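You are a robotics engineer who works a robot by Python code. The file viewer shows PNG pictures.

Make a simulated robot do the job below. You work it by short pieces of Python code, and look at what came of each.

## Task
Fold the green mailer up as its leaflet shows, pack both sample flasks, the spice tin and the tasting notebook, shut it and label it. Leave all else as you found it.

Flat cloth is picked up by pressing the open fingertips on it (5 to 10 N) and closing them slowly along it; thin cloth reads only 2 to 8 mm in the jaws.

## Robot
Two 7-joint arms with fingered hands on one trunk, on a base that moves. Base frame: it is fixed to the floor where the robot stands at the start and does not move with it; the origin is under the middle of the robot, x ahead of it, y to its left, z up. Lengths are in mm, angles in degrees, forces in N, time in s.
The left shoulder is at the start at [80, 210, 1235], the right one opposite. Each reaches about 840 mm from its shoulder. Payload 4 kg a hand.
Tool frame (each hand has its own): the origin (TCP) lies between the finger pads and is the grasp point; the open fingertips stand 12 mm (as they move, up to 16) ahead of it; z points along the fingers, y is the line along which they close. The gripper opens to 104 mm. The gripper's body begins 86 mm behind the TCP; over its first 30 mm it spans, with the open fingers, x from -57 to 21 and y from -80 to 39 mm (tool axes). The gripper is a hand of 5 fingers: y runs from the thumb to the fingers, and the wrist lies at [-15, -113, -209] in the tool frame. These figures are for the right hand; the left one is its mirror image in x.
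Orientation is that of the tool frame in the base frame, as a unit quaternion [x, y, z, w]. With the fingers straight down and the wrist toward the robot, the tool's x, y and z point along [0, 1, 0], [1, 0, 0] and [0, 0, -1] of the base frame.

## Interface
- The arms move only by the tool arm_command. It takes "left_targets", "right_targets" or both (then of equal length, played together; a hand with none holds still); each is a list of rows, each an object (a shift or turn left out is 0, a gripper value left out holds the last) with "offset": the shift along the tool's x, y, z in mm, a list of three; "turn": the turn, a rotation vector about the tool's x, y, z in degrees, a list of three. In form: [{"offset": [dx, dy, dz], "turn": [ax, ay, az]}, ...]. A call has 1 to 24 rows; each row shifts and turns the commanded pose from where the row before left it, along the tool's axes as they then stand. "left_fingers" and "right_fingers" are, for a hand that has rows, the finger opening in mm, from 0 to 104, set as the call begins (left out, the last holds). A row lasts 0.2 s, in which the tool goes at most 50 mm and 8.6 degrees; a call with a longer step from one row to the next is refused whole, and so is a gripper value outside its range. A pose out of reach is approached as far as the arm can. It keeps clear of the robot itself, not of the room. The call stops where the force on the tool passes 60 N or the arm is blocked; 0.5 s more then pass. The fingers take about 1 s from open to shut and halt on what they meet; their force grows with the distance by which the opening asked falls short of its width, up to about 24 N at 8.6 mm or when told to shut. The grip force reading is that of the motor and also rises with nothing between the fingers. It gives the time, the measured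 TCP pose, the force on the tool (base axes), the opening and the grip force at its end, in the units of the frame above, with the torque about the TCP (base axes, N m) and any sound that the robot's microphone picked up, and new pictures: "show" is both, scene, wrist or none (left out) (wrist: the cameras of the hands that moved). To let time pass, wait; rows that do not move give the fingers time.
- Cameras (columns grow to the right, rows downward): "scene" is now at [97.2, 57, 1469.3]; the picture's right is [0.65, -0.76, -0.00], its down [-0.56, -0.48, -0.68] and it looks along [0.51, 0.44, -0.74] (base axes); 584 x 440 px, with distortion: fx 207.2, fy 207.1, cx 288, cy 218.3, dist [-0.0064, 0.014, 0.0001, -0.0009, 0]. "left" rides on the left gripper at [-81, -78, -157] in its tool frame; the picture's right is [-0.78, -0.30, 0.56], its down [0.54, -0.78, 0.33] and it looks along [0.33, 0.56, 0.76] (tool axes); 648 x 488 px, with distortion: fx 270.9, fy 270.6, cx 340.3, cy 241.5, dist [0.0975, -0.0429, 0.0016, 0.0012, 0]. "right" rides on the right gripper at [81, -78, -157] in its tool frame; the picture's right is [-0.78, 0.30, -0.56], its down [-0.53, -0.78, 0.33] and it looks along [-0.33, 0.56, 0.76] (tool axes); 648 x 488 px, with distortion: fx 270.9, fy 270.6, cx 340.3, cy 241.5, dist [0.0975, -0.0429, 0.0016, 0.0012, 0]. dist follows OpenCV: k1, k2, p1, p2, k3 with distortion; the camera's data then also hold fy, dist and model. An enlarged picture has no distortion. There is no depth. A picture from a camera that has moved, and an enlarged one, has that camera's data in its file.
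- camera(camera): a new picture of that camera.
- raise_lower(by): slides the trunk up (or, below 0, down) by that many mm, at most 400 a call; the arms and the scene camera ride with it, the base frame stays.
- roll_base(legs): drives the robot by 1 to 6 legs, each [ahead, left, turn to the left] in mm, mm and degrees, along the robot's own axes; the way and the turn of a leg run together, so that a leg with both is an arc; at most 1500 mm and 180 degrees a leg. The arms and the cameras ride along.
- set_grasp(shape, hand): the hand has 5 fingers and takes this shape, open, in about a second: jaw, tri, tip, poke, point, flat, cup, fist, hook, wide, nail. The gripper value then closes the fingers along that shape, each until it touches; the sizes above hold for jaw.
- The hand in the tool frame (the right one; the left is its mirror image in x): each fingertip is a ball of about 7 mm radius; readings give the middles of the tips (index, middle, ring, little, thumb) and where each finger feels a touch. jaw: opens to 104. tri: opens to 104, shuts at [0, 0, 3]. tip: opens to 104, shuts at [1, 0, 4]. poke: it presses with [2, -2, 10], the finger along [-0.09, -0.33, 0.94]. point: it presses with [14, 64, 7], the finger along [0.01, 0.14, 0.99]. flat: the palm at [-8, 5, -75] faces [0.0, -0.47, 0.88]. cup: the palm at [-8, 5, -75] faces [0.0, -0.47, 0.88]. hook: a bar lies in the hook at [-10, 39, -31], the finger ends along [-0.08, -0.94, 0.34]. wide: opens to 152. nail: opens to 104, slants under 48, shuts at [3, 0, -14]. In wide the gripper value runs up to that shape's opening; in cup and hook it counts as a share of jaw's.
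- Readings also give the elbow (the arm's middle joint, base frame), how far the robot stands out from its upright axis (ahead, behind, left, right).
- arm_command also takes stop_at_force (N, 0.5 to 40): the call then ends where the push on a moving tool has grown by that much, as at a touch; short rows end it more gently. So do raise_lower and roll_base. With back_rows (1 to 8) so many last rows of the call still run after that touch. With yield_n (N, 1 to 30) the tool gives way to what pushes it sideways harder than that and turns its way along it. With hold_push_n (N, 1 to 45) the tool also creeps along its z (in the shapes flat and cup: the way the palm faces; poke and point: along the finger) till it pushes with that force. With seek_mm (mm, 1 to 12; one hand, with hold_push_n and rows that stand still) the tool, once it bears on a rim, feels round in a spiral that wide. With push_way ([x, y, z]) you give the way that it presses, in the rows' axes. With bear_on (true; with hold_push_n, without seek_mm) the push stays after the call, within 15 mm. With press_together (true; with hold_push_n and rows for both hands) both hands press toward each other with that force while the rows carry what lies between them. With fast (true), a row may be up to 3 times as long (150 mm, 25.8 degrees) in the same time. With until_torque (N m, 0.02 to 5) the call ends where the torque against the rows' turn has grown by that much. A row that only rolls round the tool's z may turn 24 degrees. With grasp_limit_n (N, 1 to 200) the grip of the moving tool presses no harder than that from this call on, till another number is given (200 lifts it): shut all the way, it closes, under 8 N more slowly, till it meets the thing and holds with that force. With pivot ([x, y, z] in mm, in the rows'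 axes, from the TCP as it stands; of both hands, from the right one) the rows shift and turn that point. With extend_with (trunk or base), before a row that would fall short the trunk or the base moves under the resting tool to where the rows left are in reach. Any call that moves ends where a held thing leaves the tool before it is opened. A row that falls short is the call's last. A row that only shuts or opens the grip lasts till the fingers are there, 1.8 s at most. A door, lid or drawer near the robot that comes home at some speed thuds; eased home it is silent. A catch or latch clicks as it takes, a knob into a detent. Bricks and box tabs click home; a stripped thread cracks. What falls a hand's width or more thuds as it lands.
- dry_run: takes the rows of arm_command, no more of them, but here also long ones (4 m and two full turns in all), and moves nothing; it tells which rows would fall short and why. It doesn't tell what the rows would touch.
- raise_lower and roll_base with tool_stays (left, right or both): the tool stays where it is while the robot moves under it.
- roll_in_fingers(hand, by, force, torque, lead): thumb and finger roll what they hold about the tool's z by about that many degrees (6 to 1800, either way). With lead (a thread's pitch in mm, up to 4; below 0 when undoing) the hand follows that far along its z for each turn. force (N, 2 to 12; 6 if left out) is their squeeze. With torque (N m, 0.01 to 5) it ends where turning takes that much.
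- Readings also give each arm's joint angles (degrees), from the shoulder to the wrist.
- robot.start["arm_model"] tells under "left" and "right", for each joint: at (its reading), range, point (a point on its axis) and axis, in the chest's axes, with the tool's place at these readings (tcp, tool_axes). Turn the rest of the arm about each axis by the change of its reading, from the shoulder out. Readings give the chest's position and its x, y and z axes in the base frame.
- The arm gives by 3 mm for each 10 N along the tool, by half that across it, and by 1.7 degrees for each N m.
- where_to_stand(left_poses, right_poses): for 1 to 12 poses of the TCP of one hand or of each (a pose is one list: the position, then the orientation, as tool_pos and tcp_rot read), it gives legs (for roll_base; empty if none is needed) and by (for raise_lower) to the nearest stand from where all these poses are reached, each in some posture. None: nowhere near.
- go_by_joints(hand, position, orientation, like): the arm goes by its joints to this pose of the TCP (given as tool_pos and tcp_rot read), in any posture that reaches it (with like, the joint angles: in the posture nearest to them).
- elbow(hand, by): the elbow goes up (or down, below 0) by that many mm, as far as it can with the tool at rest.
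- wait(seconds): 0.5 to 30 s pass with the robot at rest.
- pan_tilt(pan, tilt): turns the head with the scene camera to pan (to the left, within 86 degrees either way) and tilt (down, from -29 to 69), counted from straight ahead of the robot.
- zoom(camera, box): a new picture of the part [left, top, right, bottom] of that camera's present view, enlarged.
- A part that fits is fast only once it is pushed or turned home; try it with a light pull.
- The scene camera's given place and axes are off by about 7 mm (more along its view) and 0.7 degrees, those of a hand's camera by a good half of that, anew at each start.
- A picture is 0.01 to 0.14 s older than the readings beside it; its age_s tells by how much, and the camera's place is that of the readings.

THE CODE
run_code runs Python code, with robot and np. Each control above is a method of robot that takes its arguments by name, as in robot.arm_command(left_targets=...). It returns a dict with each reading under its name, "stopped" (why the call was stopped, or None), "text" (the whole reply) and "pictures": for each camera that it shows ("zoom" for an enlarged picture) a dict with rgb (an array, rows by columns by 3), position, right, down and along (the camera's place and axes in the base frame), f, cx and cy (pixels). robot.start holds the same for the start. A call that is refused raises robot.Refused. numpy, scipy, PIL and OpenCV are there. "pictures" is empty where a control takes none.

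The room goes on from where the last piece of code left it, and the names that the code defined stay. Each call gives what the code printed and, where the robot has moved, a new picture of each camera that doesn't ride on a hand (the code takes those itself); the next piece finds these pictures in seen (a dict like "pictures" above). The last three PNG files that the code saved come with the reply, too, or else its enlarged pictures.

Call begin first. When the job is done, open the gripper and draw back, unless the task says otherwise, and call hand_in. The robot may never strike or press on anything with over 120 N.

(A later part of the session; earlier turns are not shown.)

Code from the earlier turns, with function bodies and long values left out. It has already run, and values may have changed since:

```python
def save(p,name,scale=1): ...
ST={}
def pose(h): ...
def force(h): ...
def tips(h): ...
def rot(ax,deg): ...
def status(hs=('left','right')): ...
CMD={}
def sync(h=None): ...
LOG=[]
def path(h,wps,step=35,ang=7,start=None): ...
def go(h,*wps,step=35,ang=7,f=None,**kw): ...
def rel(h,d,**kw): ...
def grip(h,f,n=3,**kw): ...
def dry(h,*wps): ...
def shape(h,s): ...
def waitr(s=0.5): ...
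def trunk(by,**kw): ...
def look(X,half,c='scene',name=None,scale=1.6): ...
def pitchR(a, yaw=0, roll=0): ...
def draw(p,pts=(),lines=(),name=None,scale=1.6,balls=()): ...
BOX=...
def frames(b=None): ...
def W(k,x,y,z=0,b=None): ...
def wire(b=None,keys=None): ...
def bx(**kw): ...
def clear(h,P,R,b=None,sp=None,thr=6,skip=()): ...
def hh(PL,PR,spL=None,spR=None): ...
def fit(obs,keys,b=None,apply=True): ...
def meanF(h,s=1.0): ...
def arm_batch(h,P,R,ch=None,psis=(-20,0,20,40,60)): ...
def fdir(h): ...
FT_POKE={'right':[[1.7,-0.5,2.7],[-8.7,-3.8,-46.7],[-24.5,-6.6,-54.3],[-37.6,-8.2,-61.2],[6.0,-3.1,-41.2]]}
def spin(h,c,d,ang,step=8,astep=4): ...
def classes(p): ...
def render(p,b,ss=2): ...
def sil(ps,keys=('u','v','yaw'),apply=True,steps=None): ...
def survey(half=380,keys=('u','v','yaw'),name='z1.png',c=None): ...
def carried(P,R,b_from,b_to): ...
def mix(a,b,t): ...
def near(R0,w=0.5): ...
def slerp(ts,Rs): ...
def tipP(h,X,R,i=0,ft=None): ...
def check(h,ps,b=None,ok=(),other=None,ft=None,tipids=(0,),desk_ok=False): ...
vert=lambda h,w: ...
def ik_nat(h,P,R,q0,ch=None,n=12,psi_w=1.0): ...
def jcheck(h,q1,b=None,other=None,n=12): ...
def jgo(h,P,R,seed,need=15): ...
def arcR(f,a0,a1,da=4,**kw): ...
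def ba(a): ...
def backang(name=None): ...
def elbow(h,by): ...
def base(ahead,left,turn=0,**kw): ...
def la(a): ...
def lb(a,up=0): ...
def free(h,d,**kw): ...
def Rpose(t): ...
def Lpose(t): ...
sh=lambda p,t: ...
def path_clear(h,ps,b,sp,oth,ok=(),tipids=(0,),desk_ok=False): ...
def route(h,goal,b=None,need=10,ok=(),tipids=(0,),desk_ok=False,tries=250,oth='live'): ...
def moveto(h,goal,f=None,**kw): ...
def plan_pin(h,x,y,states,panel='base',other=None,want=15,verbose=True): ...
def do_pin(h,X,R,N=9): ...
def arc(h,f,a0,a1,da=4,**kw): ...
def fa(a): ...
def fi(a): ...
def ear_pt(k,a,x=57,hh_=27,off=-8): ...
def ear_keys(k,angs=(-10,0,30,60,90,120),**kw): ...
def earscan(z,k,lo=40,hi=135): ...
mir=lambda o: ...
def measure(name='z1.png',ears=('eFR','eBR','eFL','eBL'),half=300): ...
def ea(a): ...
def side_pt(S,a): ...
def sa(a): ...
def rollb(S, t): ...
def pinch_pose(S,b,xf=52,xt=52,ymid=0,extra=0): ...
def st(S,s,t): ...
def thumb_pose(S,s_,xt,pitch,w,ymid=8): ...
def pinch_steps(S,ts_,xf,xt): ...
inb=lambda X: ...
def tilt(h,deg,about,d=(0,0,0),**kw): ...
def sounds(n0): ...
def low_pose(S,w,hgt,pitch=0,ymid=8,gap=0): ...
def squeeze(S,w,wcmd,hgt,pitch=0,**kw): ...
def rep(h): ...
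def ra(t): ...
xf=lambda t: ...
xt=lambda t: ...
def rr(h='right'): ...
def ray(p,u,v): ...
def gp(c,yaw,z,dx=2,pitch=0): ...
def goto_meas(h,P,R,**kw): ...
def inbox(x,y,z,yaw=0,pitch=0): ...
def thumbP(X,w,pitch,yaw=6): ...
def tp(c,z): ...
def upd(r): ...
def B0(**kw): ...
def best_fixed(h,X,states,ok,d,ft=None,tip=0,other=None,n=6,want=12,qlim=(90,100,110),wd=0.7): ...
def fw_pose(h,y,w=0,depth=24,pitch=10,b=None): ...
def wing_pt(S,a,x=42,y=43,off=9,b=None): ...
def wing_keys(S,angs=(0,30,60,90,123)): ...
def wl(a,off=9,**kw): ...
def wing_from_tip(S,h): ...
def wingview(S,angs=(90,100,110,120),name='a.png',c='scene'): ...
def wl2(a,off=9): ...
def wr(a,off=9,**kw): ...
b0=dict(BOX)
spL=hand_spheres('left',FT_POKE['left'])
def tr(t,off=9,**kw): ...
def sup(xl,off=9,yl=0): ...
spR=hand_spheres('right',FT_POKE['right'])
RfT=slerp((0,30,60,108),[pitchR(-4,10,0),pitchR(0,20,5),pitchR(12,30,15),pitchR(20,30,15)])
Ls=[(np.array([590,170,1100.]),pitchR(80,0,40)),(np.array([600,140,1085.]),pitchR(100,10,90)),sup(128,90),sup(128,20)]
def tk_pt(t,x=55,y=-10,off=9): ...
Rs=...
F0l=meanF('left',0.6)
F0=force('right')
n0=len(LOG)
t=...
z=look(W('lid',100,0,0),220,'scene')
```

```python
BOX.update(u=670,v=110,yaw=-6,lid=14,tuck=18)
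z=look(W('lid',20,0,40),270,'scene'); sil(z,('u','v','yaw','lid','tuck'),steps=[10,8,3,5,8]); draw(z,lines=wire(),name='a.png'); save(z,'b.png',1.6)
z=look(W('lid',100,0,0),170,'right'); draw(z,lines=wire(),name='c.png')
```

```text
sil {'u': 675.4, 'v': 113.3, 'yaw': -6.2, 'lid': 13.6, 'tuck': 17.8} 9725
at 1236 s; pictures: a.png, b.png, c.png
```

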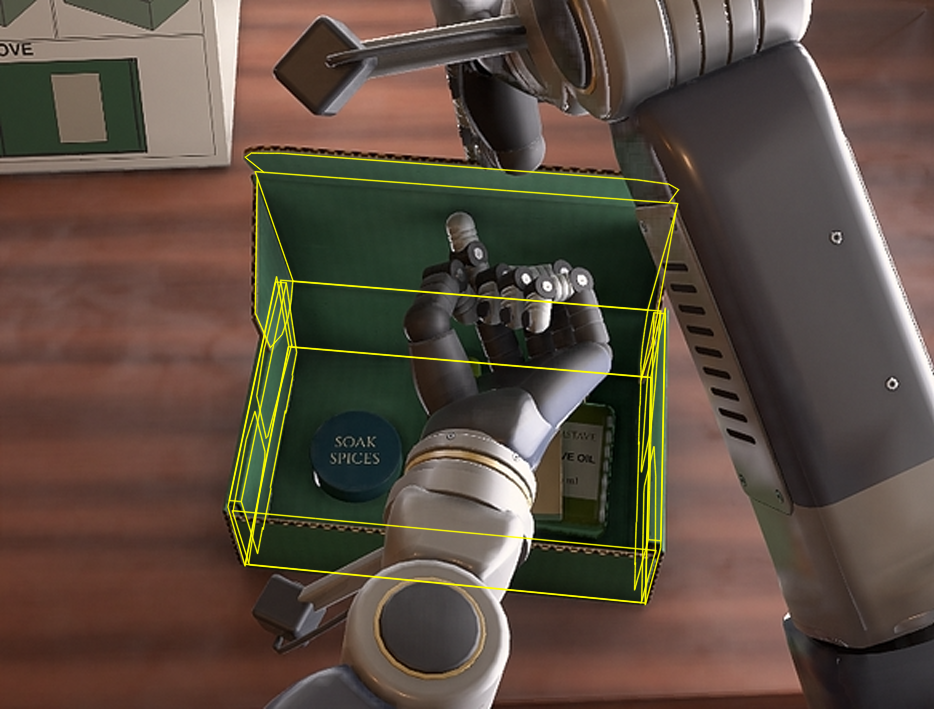

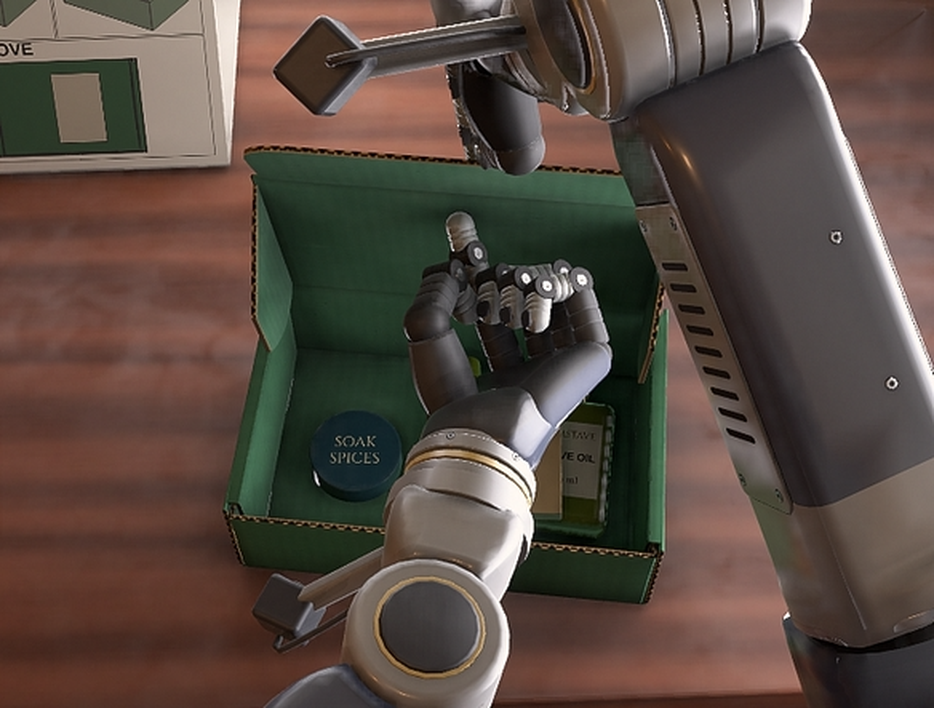

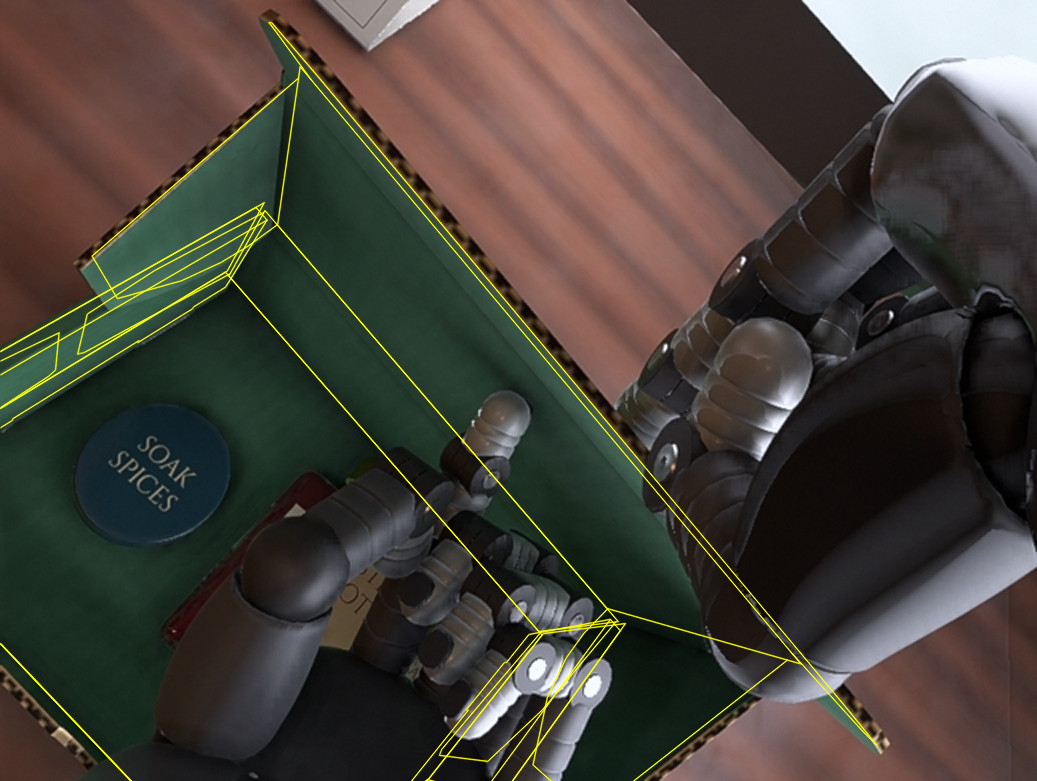

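```python
go('right',(CMD['right'][0]+[20,0,6],CMD['right'][1]),step=4,quiet=True); print(meanF('right',0.5)-F0,ST.get('right_touch'),ST.get('left_touch'))
go('right',(CMD['right'][0]+[22,0,5],RfT(10)),step=4,quiet=True); print(meanF('right',0.5)-F0,ST.get('right_touch'),ST.get('left_touch'))
go('right',(CMD['right'][0]+[18,0,2],RfT(0)),step=4,quiet=True); print(meanF('right',0.5)-F0,ST.get('right_touch'),ST.get('left_touch'))
BOX.update(lid=4,tuck=4)
z=look(W('lid',20,0,40),270,'scene'); sil(z,('u','v','yaw','lid','tuck'),steps=[6,6,2,5,8]); draw(z,lines=wire(),name='a.png'); status()
```

```text
[ 0.7 -0.7  0. ] [[3.7, -5.9, 4.3], None, None, None, None] None
[ 0.7 -0.5 -0.1] [[5.1, -6.8, 4.0], None, None, None, None] None
[ 0.6 -0.6 -0.1] None None
sil {'u': 676.6, 'v': 113.7, 'yaw': -6.7, 'lid': 3.2, 'tuck': 5.8} 11475
L p [ 706.2  110.6 1063.2] z [0.92, 0.2, 0.34] y [0.38, -0.64, -0.67] F [-0.1 -0.2  0.1] w 0.0 g 0.0 poke q [-46, 5, 6, 75, -93, -27, -42] elb [ 240.  323. 1110.]
R p [ 753.4   99.8 1152.5] z [-0.07, -0.01, -1.0] y [0.98, 0.17, -0.07] F [-0.1  0.3 -0.5] w 0.0 g 0.1 poke q [-15, 48, -8, 75, -1, -90, 12] elb [ 435.  -36. 1191.]
at 1242 s; pictures: scene, a.png
```

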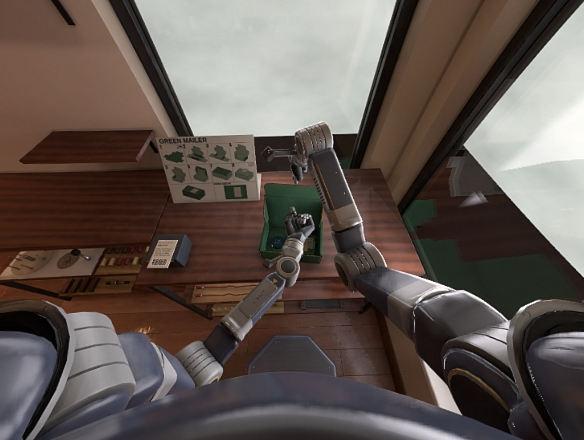

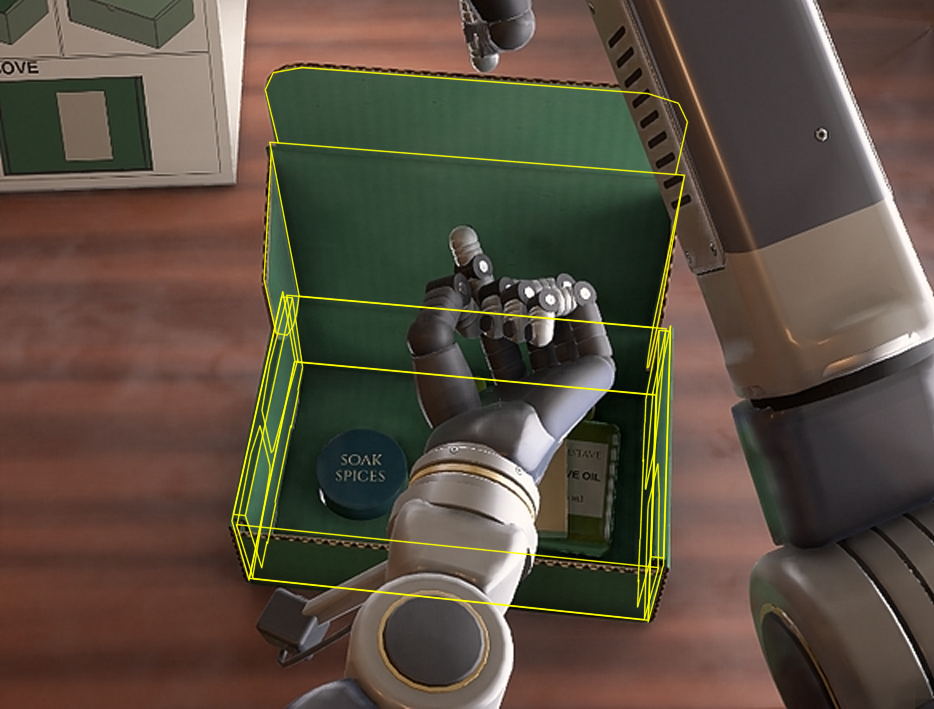

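```python
base(25,0,0,tool_stays='both')
z=look(W('lid',20,0,40),270,'scene'); sil(z,('u','v','yaw','lid','tuck'),steps=[4,4,1,3,5]); b0=dict(BOX)
RS=pitchR(110,6,135)
def sup(xl,off=9,yl=-6): return tipP('left',W('lid',xl,yl,off,b0),RS,0,FT_POKE['left'])
def tk_pt(t,x=None,y=2,off=9):
    x=np.interp(t,(5,30,70,108),(58,52,52,53)) if x is None else x
    return W('tuck',x,y,-off,B0(tuck=t))
for xl,t in ((141,5),(141,40),(141,66),(108,105)): print(xl,t,clear('left',*sup(xl),B0(tuck=t),sp=spL,thr=12),hh(sup(xl),tr(t),spL,spR))
go('left',sup(141,18),step=6,quiet=True); F0l=meanF('left',0.5)
go('right',(tr(5,15)[0]+[0,0,12],RfT(0)),tr(5,15),step=5,quiet=True); F0=meanF('right',0.5); print(ST.get('right_touch'))
go('left',sup(141,9),step=3,quiet=True); print(meanF('left',0.5)-F0l,ST.get('left_touch'))
n0=len(LOG)
for t in (8,18,28,38):
    go('right',tr(t),step=4,ang=4,quiet=True); F=meanF('right',0.5)-F0
    print(t,F,(tips('right')[0]-tk_pt(t)).round(1),ST.get('right_touch'),force('left')-F0l,(tips('left')[0]-W('lid',141,-6,9,b0)).round(1))
    if np.linalg.norm(F)>11: break
BOX.update(tuck=t-8,lid=7,u=BOX['u']+8)
z=look(W('lid',20,0,40),270,'scene'); sil(z,('u','v','yaw','lid','tuck'),steps=[8,6,2,5,8]); draw(z,lines=wire(),name='a.png'); print(sounds(n0))
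```

```text
base None [ 180.3  120.7 1407.8] [125.2, 178.7, 20.3]
sil {'u': 675.8, 'v': 113.4, 'yaw': -6.5, 'lid': 2.8, 'tuck': 6.5} 11432
141 5 {('lid', 10): 3.6, ('lid', 0): 1.0, ('tuck', 10): 9.9, ('tuck', 0): 4.7} (55, 0, 0)
141 40 {('lid', 10): 3.6, ('lid', 0): 1.0, ('tuck', 10): 9.9, ('tuck', 0): 4.7} (38, 14, 0)
141 66 {('lid', 10): 3.6, ('lid', 0): 1.0, ('tuck', 10): 9.1, ('tuck', 0): 3.9, ('tuck', 13): 11.2} (19, 14, 0)
108 105 {('lid', 10): 3.6, ('lid', 0): 1.0, ('tuck', 2): 11.4, ('tuck', 13): 3.6, ('tuck', 3): 5.4, ('tuck', 14): 3.2} (15, 14, 0)
None
[-0.4  1.1 -0.1] None
8 [3.4 0.1 1.3] [ 4.   1.  -1.5] [[4.6, -4.1, 4.0], None, None, None, None] [-3.4  0.2 -0.8] [-0.3 -0.5 -2. ]
18 [2.8 0.4 2.4] [ 7.9  0.5 -0.6] [[2.7, 1.4, 5.4], None, None, None, None] [-4.8  1.2 -1.4] [-1.   0.3 -2.9]
28 [ 4.4 -0.2 -0.3] [ 1.1 -1.8 -1.5] [[4.0, -4.7, 5.3], None, None, None, None] [-4.2  0.7  0.5] [ 1.7 -1.2 -3.6]
38 [ 5.2 -1.6  1.9] [ 3.9 -1.5  0.8] [[3.9, -4.4, 4.5], None, None, None, None] [-5.3  2.3 -0.4] [ 0.1 -1.6 -4.7]
sil {'u': 703.8, 'v': 109.0, 'yaw': -5.0, 'lid': 10.5, 'tuck': 33.8} 10672
[]
at 1255 s; pictures: scene, a.png
```

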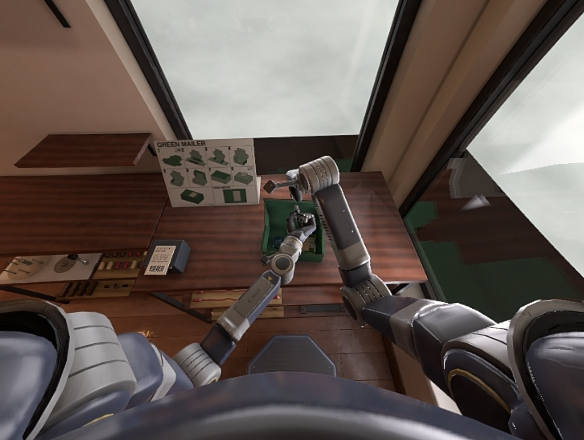

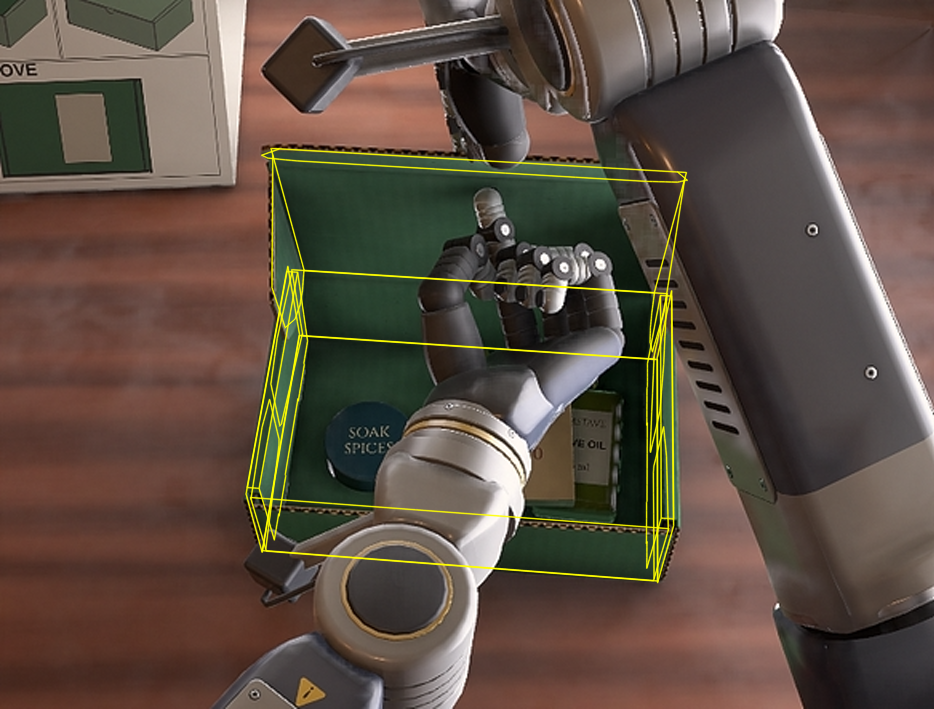

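```python
for t in (48,58,68):
    go('right',tr(t),step=4,ang=4,quiet=True); F=meanF('right',0.5)-F0
    print(t,F,(tips('right')[0]-tk_pt(t)).round(1),ST.get('right_touch'),force('left')-F0l,(tips('left')[0]-W('lid',141,-6,9,b0)).round(1),ST.get('left_touch'))
    if np.linalg.norm(F)>11: break
BOX.update(tuck=t-14)
z=look(W('lid',20,0,40),270,'scene'); sil(z,('u','v','yaw','lid','tuck'),steps=[8,6,2,5,8]); draw(z,lines=wire(),name='a.png'); print(sounds(n0))
z=look(W('lid',120,0,0),170,'right'); draw(z,lines=wire(),name='c.png')
```

```text
48 [ 3.2 -0.   1.5] [ 2.9  0.  -0.8] [[2.7, -3.2, 5.8], None, None, None, None] [-3.   0.5 -0.1] [-0.8  1.2 -4.2] [[-5.4, -0.2, 10.1], None, None, None, None]
58 [4.1 0.3 4.3] [ 3.  -0.7 -0.2] [[3.2, -2.2, 6.1], None, None, None, None] [-5.4  0.  -0.2] [-5.7  3.8 -2. ] [[-7.0, -4.0, 8.9], None, None, None, None]
68 [ 3.1 -0.3  4.3] [3.7 0.2 1.7] [[3.6, -3.6, 6.4], None, None, None, None] [-6.4  2.2 -0.2] [-3.4  3.9 -0.8] [[-5.4, -1.2, 9.4], None, None, None, None]
sil {'u': 713.9, 'v': 108.1, 'yaw': -7.1, 'lid': 20.1, 'tuck': 48.0} 14580
[]
at 1260 s; pictures: scene, a.png, c.png
```

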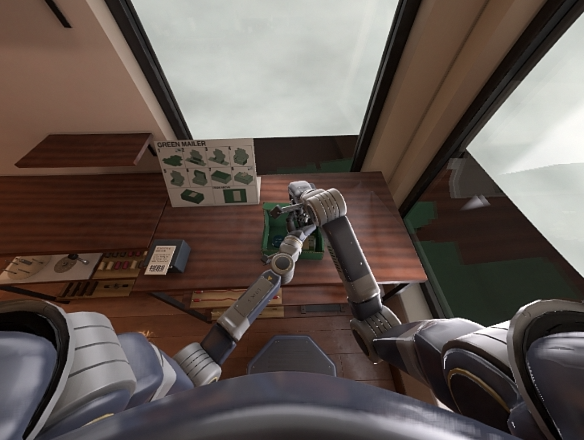

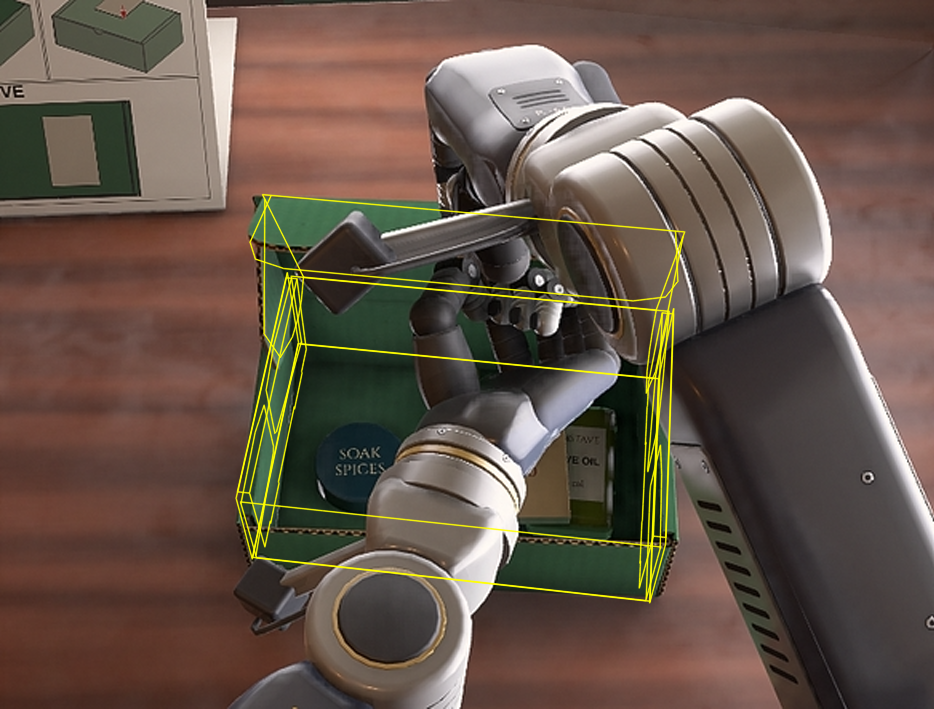

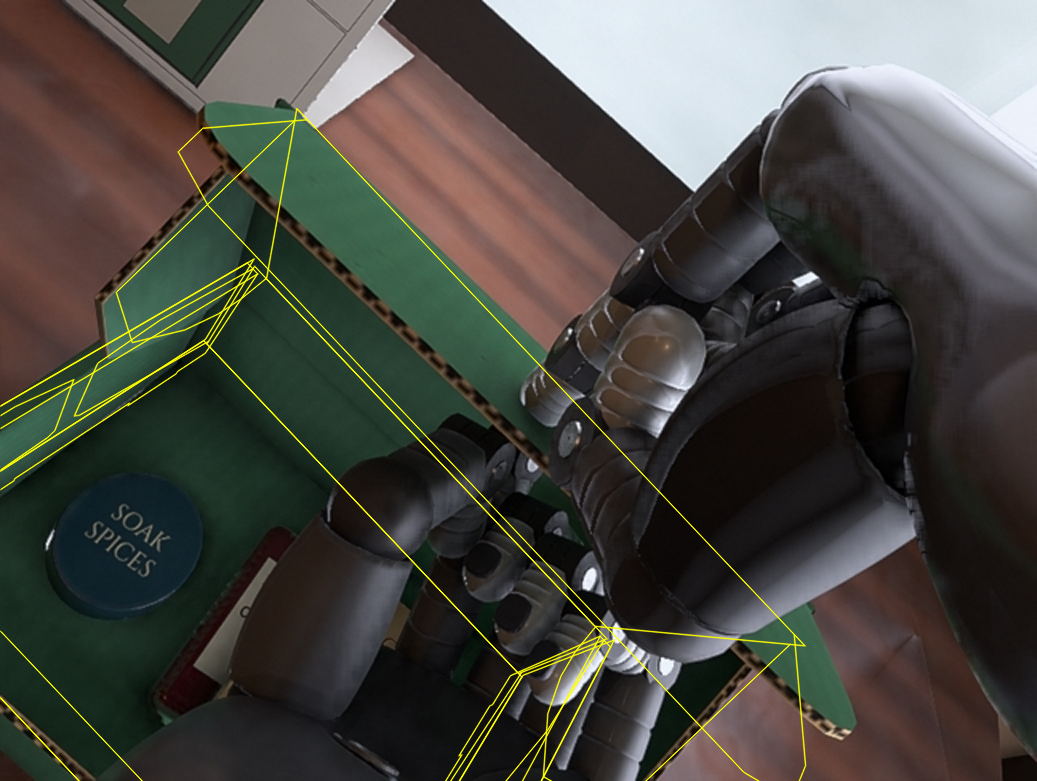

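```python
zr=z; zs=look(W('lid',20,0,40),270,'scene'); save(zs,'a.png',1.6)
obs=[(zr,1.6,'lid',150,107.5,283,103),(zr,1.6,'lid',150,-107.5,812,607),(zr,1.6,'wingL',66,-120,100,300),(zr,1.6,'tuck',48,103,208,104),(zr,1.6,'tuck',48,-103,855,720),(zr,1.6,'base',76,110,190,365)]
fit(obs,('u','v','yaw','lid','tuck'))
draw(zr,lines=wire(),name='c.png'); draw(zs,lines=wire(),name='b.png');
def in_panel(k,X,b=None):
    M=frames(b)[k]; return ((np.array(X)-M[:3,3])@M[:3,:3]).round(1)
print(in_panel('lid',tips('left')[0]),in_panel('tuck',tips('right')[0]))
```

```text
fit {'u': 708.0, 'v': 108.0, 'yaw': -3.3, 'lid': 16.9, 'tuck': 42.1} res [0.5 2.7 0.8 1.9 1.8 3.6]
[148.8  -2.2   9.5] [50.3  4.7 -8.9]
at 1260 s; pictures: a.png, c.png, b.png
```

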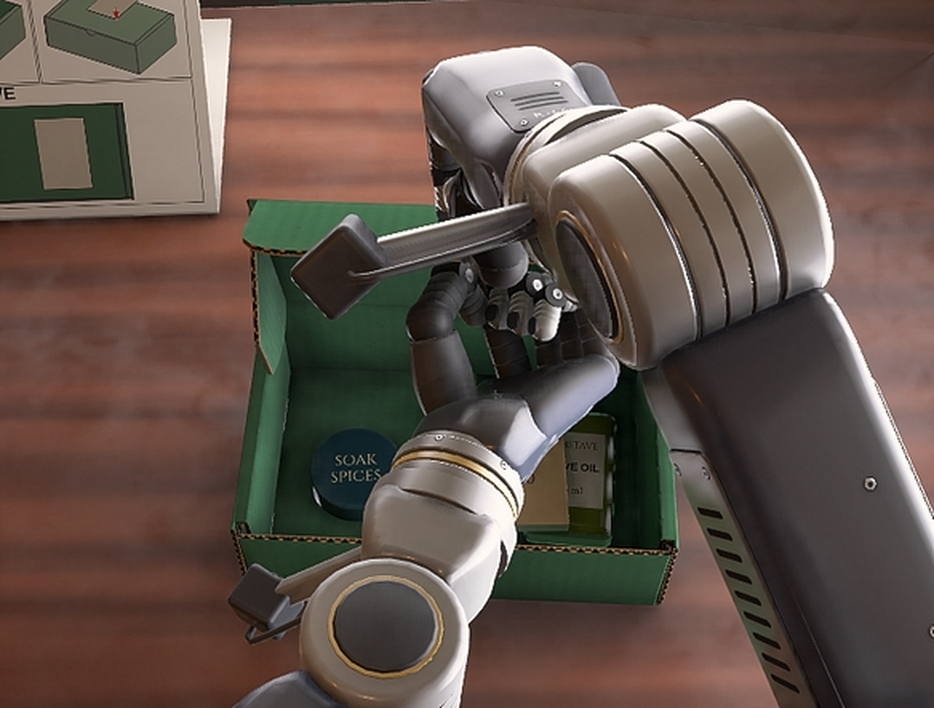

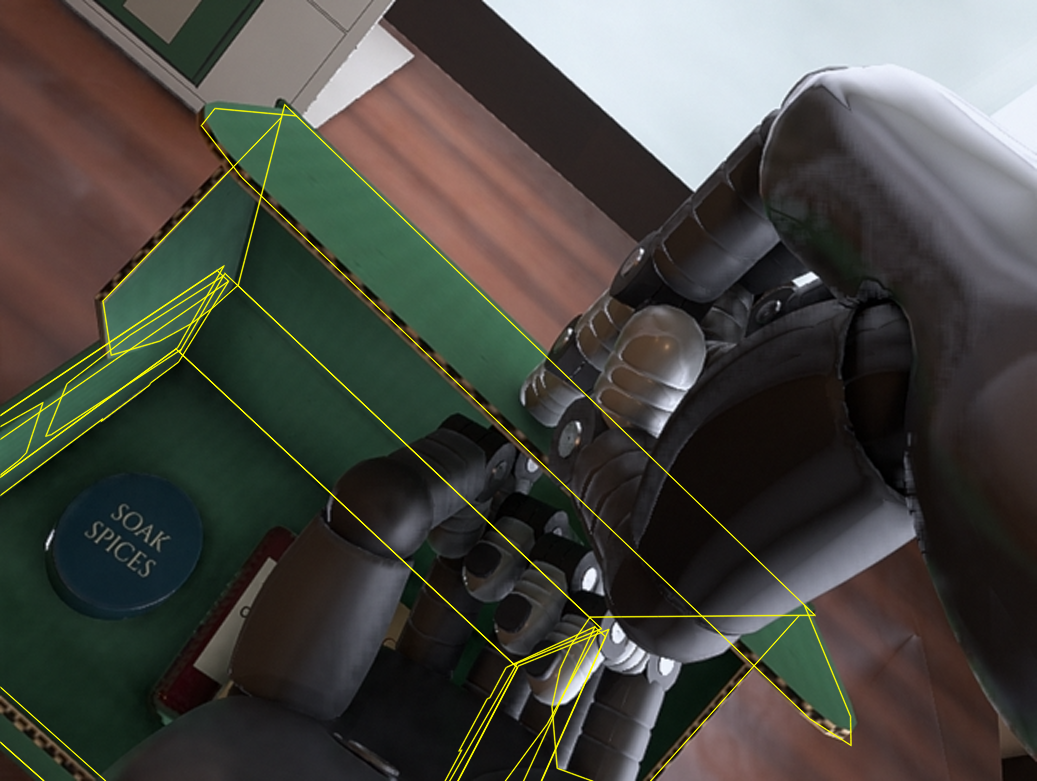

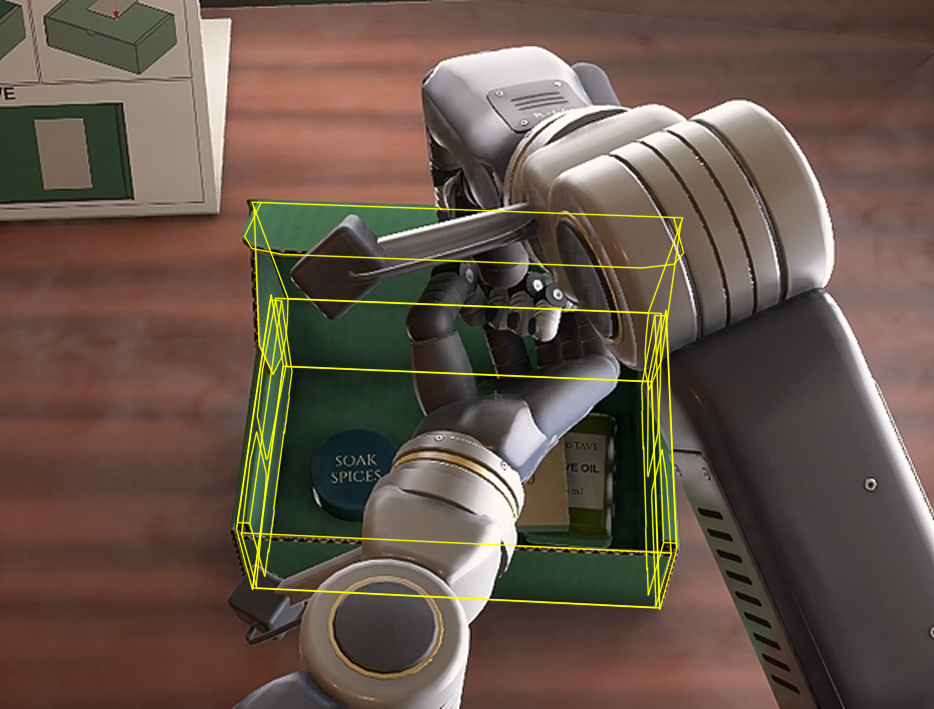

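```python
b0=dict(BOX); b0['lid']=16
ey=frames(b0)['base'][:3,1]
RS=rot(ey,-14)@pitchR(110,8,135); print(RS[:,2].round(2))
def sup(xl,off=9,yl=-2): return tipP('left',W('lid',xl,yl,off,b0),RS,0,FT_POKE['left'])
def tk_pt(t,x=51,y=4,off=9): return W('tuck',x,y,-off,B0(tuck=t))
RfT=slerp((42,108),[CMD['right'][1],pitchR(35,30,15)])
for xl,t in ((133,45),(133,75),(122,90),(108,104)): print(xl,t,clear('left',*sup(xl),B0(tuck=t),sp=spL,thr=12),hh(sup(xl),tr(t),spL,spR),clear('right',*tr(t),B0(tuck=t),sp=spR,thr=8))
print(dry('left',sup(133),sup(108))[:100], arm_batch('left',sup(120)[0][None],RS[None])[1:3])
```

```text
[0.8 0.1 0.6]
133 45 {('lid', 10): 3.6, ('lid', 0): 1.0, ('tuck', 0): 11.2} (43, 14, 0) {('tuck', 10): 7.1, ('tuck', 0): 1.0}
133 75 {('lid', 10): 3.6, ('lid', 0): 1.0, ('tuck', 0): 10.8, ('tuck', 13): 11.5} (20, 14, 0) {('tuck', 10): 6.8, ('tuck', 0): 1.0}
122 90 {('lid', 10): 3.6, ('lid', 0): 1.0, ('tuck', 13): 8.1, ('tuck', 3): 9.2, ('tuck', 14): 7.1} (17, 14, 0) {('tuck', 10): 6.3, ('tuck', 0): 1.0}
108 104 {('front', 23): 8.0, ('lid', 10): 3.6, ('lid', 0): 1.0, ('tuck', 13): 5.6, ('tuck', 3): 7.5, ('tuck', 14): 5.0} (18, 14, 0) {('tuck', 10): 5.7, ('tuck', 0): 1.0}
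every row is in reach
left fingertips at the last pose, as now bent (base frame): [[661.0, 360.0, 10 (array([[ 297.9,  323.9, 1110.4]]), array([[ 509.6,  138.8, 1003.1]]))
at 1260 s; pictures: scene
```

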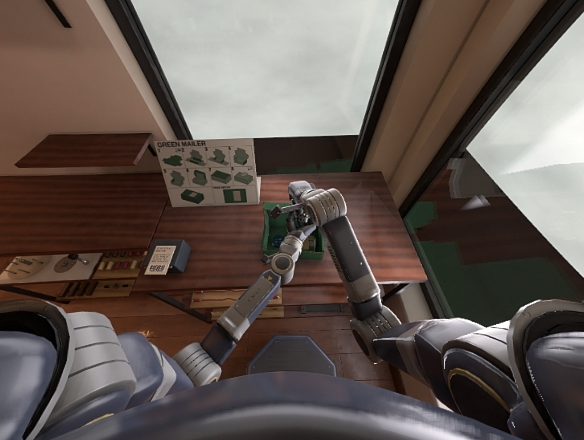

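```python
def st2():
    F=meanF('right',0.5)-F0; print('R',F,in_panel('tuck',tips('right')[0],B0(tuck=t)),ST.get('right_touch'),'L',force('left')-F0l,in_panel('lid',tips('left')[0],b0),ST.get('left_touch')); return F
t=42; go('left',sup(133,8),step=3,ang=3,quiet=True); st2()
for t in (54,66,76):
    go('right',tr(t),step=4,ang=4,quiet=True); F=st2()
    if np.linalg.norm(F)>11: break
go('left',sup(122,8),step=3,ang=3,quiet=True); st2()
for t in (84,92):
    go('right',tr(t),step=4,ang=4,quiet=True); F=st2()
    if np.linalg.norm(F)>11: break
BOX.update(tuck=t-6)
zs=look(W('lid',20,0,40),270,'scene'); draw(zs,lines=wire(),name='a.png'); print(sounds(n0))
zr=look(W('lid',120,0,20),170,'right'); draw(zr,lines=wire(),name='c.png')
```

```text
R [4.3 0.1 2.8] [50.3  3.4 -4.3] [[2.7, -1.5, 7.4], None, None, None, None] L [-5.5 -0.8  0.2] [129.9  -4.6   6.3] [[-5.7, 5.3, 11.9], None, None, None, None]
R [3.  0.4 2.4] [ 50.9   2.8 -10.2] [[3.0, -5.7, 6.3], None, None, None, None] L [-2.5  0.5 -0.3] [132.6  -0.9  10.3] [[-6.0, -0.4, 9.4], None, None, None, None]
R [ 0.  -1.1  3.3] [50.8  4.9 -9. ] [[2.8, -3.9, 7.1], None, None, None, None] L [-2.7  1.9  0. ] [132.5   0.3   9.6] [[-6.3, 0.2, 9.4], None, None, None, None]
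R [ 0.7 -0.2  3.9] [ 46.5   3.8 -10. ] [[-2.5, 3.7, 9.9], None, None, None, None] L [-3.2  0.1 -0.6] [130.3  -3.5   6.8] [[-5.4, 4.4, 10.9], None, None, None, None]
R [ 2.7 -0.2  4. ] [48.9  2.9 -9.2] [[0.8, 0.0, 9.0], None, None, None, None] L [-3.4  1.5 -0.6] [119.7  -3.1   9.1] [[-4.3, 4.1, 11.1], None, None, None, None]
R [ 2.  -0.7  3.4] [ 47.1   3.1 -10.9] [[-4.0, 3.3, 9.9], None, None, None, None] L [-3.   1.3 -0.4] [118.2  -3.2   7.3] [[-4.7, 6.1, 11.5], None, None, None, None]
R [ 0.8 -0.4  5.2] [47.7  3.7 -9.8] [[-3.7, 3.4, 9.5], None, None, None, None] L [-1.5  0.3 -0.7] [118.5  -3.8   7.4] [[-4.5, 4.7, 11.4], None, None, None, None]
[]
at 1271 s; pictures: scene, a.png, c.png
```

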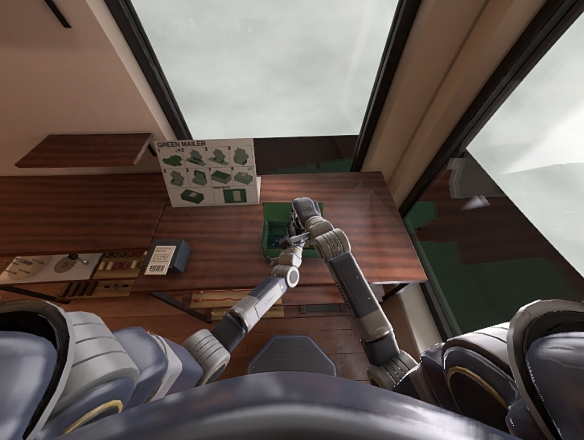

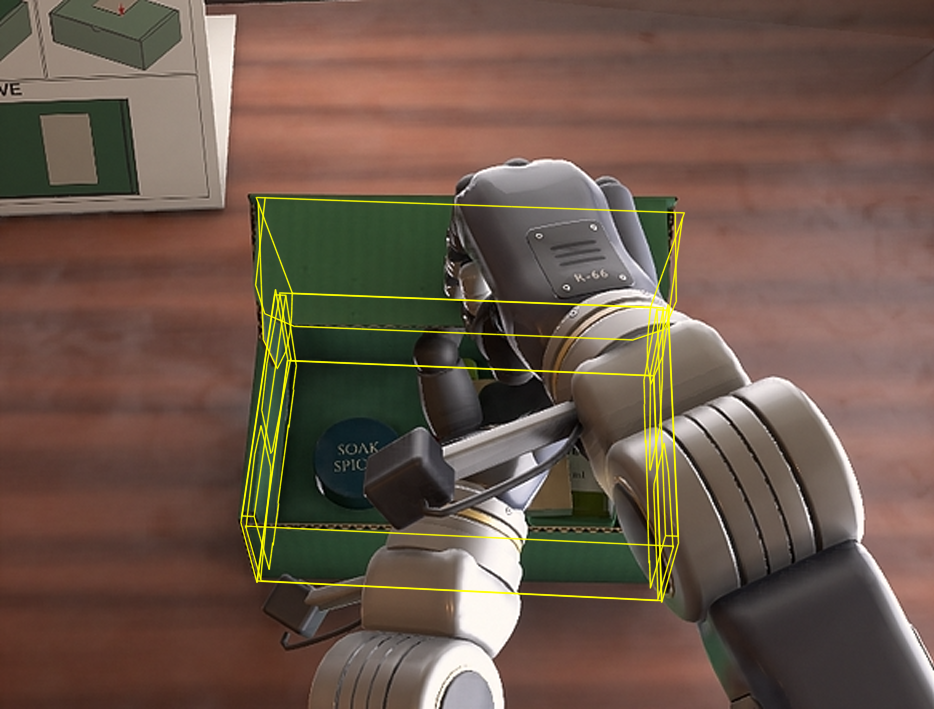

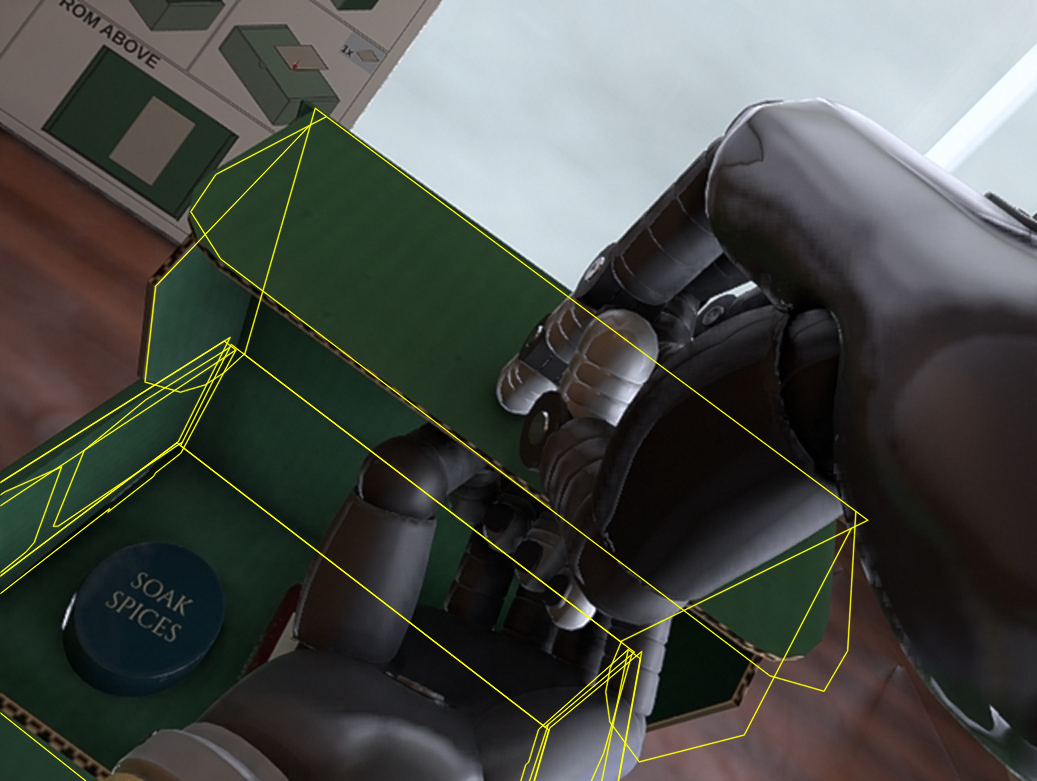

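```python
obs=[(zr,1.6,'lid',150,107.5,309,112),(zr,1.6,'wingL',66,-120,152,283),(zr,1.6,'wingL',66,-66,145,380),(zr,1.6,'tuck',63,97,190,218),(zr,1.6,'tuck',63,-97,803,656),(zr,1.6,'wingR',66,66,650,725),(zs,1.6,'lid',150,107.5,250,197),(zs,1.6,'lid',150,-107.5,676,198)]
fit(obs,('u','v','yaw','lid','tuck'))
print(in_panel('lid',tips('left')[0]),in_panel('tuck',tips('right')[0]))
b=dict(BOX); nl=frames()['lid'][:3,2]; P,R=CMD['left']
outs=[(P+nl*45,R),(P+nl*75+[-15,0,0],R),(P+nl*75+[-75,30,15],R)]
for p in path('left',outs,step=15): print(p[0].round(),clear('left',*p,bx(lid=BOX['lid']+2),sp=spL,thr=12),hh(p,pose('right'),spL,spR))
print(dry('left',*outs)[:100])
```

```text
fit {'u': 714.4, 'v': 108.9, 'yaw': -0.2, 'lid': 17.1, 'tuck': 89.9} res [3.2 1.7 0.4 1.6 1.7 3.8 0.2 1.9]
[120.6  -6.8  11.5] [ 50.9   3.4 -10.7]
[ 727.  102. 1045.] {('tuck', 12): 9.3, ('tuck', 13): 2.3, ('tuck', 14): 6.7} (19, 14, 0)
[ 712.  102. 1041.] {('tuck', 12): 10.6, ('tuck', 13): 11.2, ('tuck', 14): 10.1} (24, 14, 0)
[ 698.  102. 1036.] {} (24, 0, 0)
[ 683.  102. 1033.] {} (27, 0, 0)
[ 669.  102. 1030.] {} (35, 0, 0)
[ 654.  102. 1027.] {} (44, 0, 14)
[ 642.  108. 1030.] {} (44, 0, 14)
[ 630.  114. 1033.] {} (47, 0, 14)
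[ 618.  120. 1036.] {} (52, 0, 14)
[ 606.  126. 1039.] {} (55, 0, 14)
[ 594.  132. 1042.] {} (61, 0, 14)
every row is in reach
left fingertips at the last pose, as now bent (base frame): [[516.0, 334.0, 10
at 1271 s; pictures: scene
```

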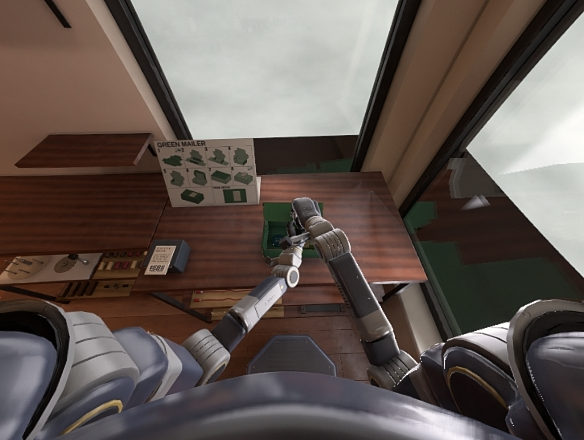

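```python
go('left',*outs,step=12,quiet=True); print(force('left')-F0l,ST.get('left_touch'),meanF('right',0.5)-F0)
b0=dict(BOX); cur=in_panel('tuck',tips('right')[0]); print(cur)
def tk_pt(t,x=50,y=3.5,off=9): return W('tuck',x,y,-off,B0(tuck=t))
for t in (97,104):
    go('right',tr(t),step=3,ang=4,quiet=True); print(t,meanF('right',0.5)-F0,in_panel('tuck',tips('right')[0],B0(tuck=t)))
BOX.update(tuck=103)
zr=look(W('lid',120,0,20),170,'right'); draw(zr,lines=wire(),name='c.png')
go('right',tr(85),tr(65),(tr(60)[0]+[-10,0,30],tr(60)[1]),step=5,ang=4,quiet=True)
go('right',(np.array([640,-90,1150.]),pitchR(30,30,15)),quiet=True)
go('left',(np.array([570,190,1060.]),pitchR(105,8,110)),quiet=True)
BOX.update(tuck=75,lid=6)
zs=look(W('lid',20,0,40),270,'scene'); sil(zs,('u','v','yaw','lid','tuck'),steps=[4,4,2,5,8]); draw(zs,lines=wire(),name='a.png'); status()
```

```text
[-1.2  1.3 -1. ] None [ 0.2 -0.1  2.9]
[ 52.4   2.8 -10.1]
97 [-0.2  0.4  2.9] [50.5  3.3 -9.9]
104 [-0.6  0.5  3. ] [45.2  3.1 -7.2]
sil {'u': 715.6, 'v': 109.7, 'yaw': -1.4, 'lid': 8.5, 'tuck': 80.1} 11642
L p [ 570.5  187.6 1058.1] z [0.96, 0.13, 0.25] y [0.21, -0.92, -0.33] F [ 0.2  1.2 -0.2] w 0.0 g 0.0 poke q [-57, -32, 7, 97, -130, -34, 24] elb [ 160.  474. 1161.]
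R p [ 642.9  -89.6 1149.7] z [0.43, 0.25, -0.87] y [0.86, 0.19, 0.48] F [0.6 0.3 0. ] w 0.0 g 0.1 poke q [12, -2, 12, 122, 43, -68, -32] elb [ 226.  -80. 1111.]
at 1286 s; pictures: scene, c.png, a.png
```

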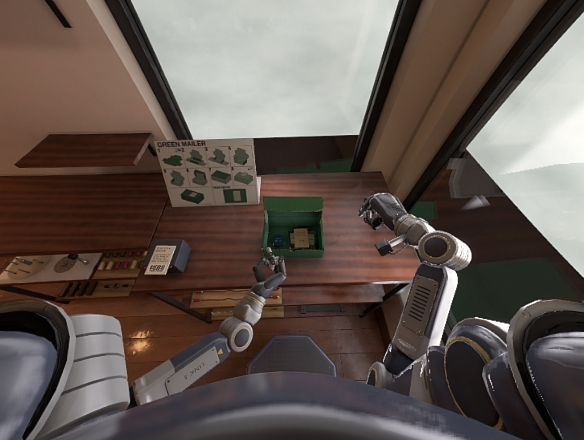

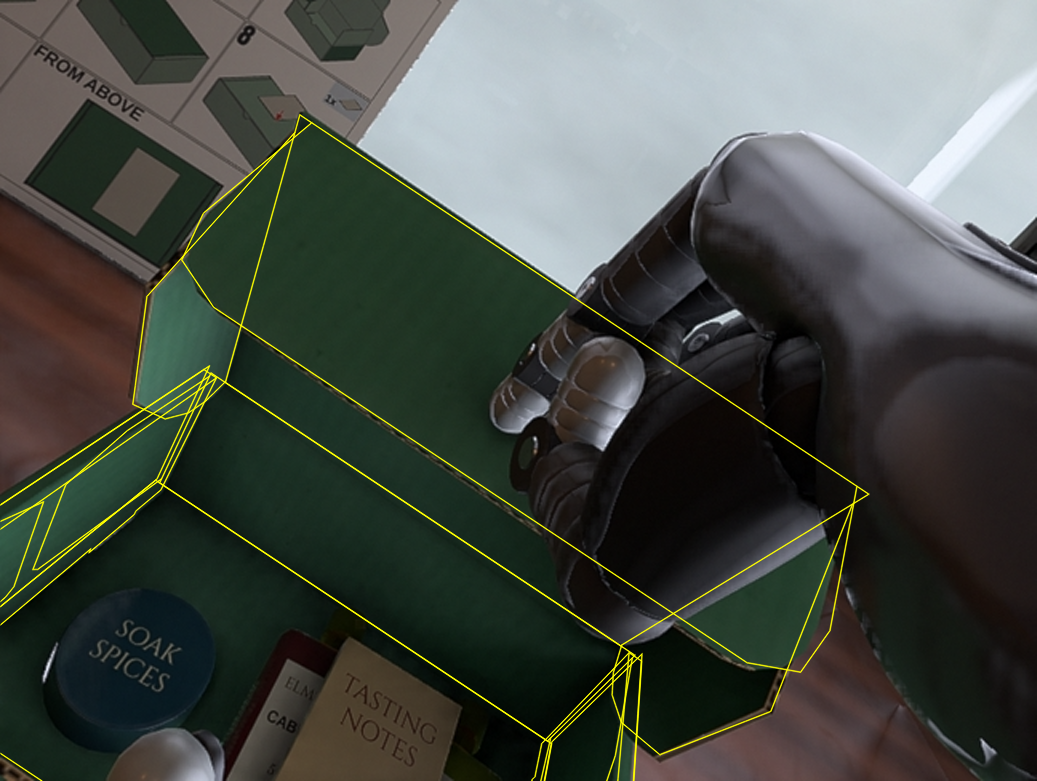

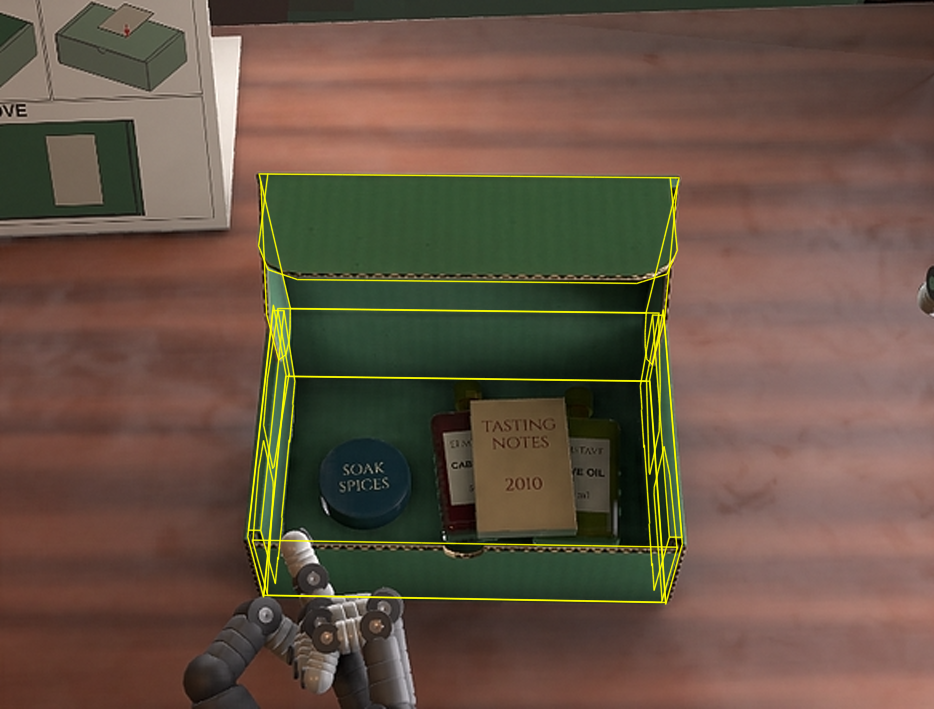

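```python
BOX.update(tuck=77,u=714.5); b0=dict(BOX)
go('left',(np.array([600,300,1100.]),pitchR(80,0,50)),(np.array([620,340,1080.]),pitchR(40,-20,0)),quiet=True)
trunk(-80)
shape('right','jaw'); grip('right',34,3,quiet=True)
PH=fw_pose('right',-28,depth=26,pitch=14); PH=(PH[0],rot([0,0,1],12)@PH[1])
print(clear('right',*PH,thr=12))
moveto('right',(PH[0]+[-6,0,50],PH[1]))
goto_meas('right',PH[0]+[0,0,20],PH[1],step=8); waitr(0.5); goto_meas('right',*PH,step=5); F0r=meanF('right',0.6); print(pose('right')[0],PH[0],ST.get('right_touch'))
grip('right',0,5,grasp_limit_n=8,quiet=True); print(ST['right_width'],ST['right_grasp_force'],meanF('right',0.5)-F0r)
rel('right',(-70,2,0),step=6,quiet=True); print(meanF('right',0.5)-F0r)
grip('right',30,4,quiet=True); sync('right'); rel('right',(-8,0,60),step=12,quiet=True)
go('right',(np.array([570,-110,1050.]),pitchR(25,20,0)),quiet=True)
BOX.update(u=645,v=111)
zs=look(W('lid',20,0,40),270,'scene'); sil(zs,('u','v','yaw','lid','tuck'),steps=[4,4,2,5,8]); draw(zs,lines=wire(),name='a.png'); status()
```

```text
{}
[635.1  85.4 912.3] [634.8  83.6 911.9] None
0.0 7.7 [ 0.2 -0.1  0.7]
[-0.2 -0.6  1.8]
sil {'u': 648.6, 'v': 104.4, 'yaw': -6.0, 'lid': 7.7, 'tuck': 96.1} 10979
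L p [621.3 340.2 997.1] z [0.6, -0.22, -0.77] y [0.72, -0.26, 0.64] F [-0.   0.5 -0.3] w 0.0 g 0.1 poke q [-73, -57, 46, 111, -92, -10, 134] elb [ 167.  575. 1176.]
R p [ 572.7 -110.6 1051.1] z [0.4, 0.14, -0.91] y [0.85, 0.31, 0.42] F [ 0.  -0.2 -0.2] w 29.8 g 0.2 jaw q [-8, -17, 37, 130, 52, -68, -42] elb [ 155.  -90. 1046.]
at 1314 s; pictures: scene, a.png
```

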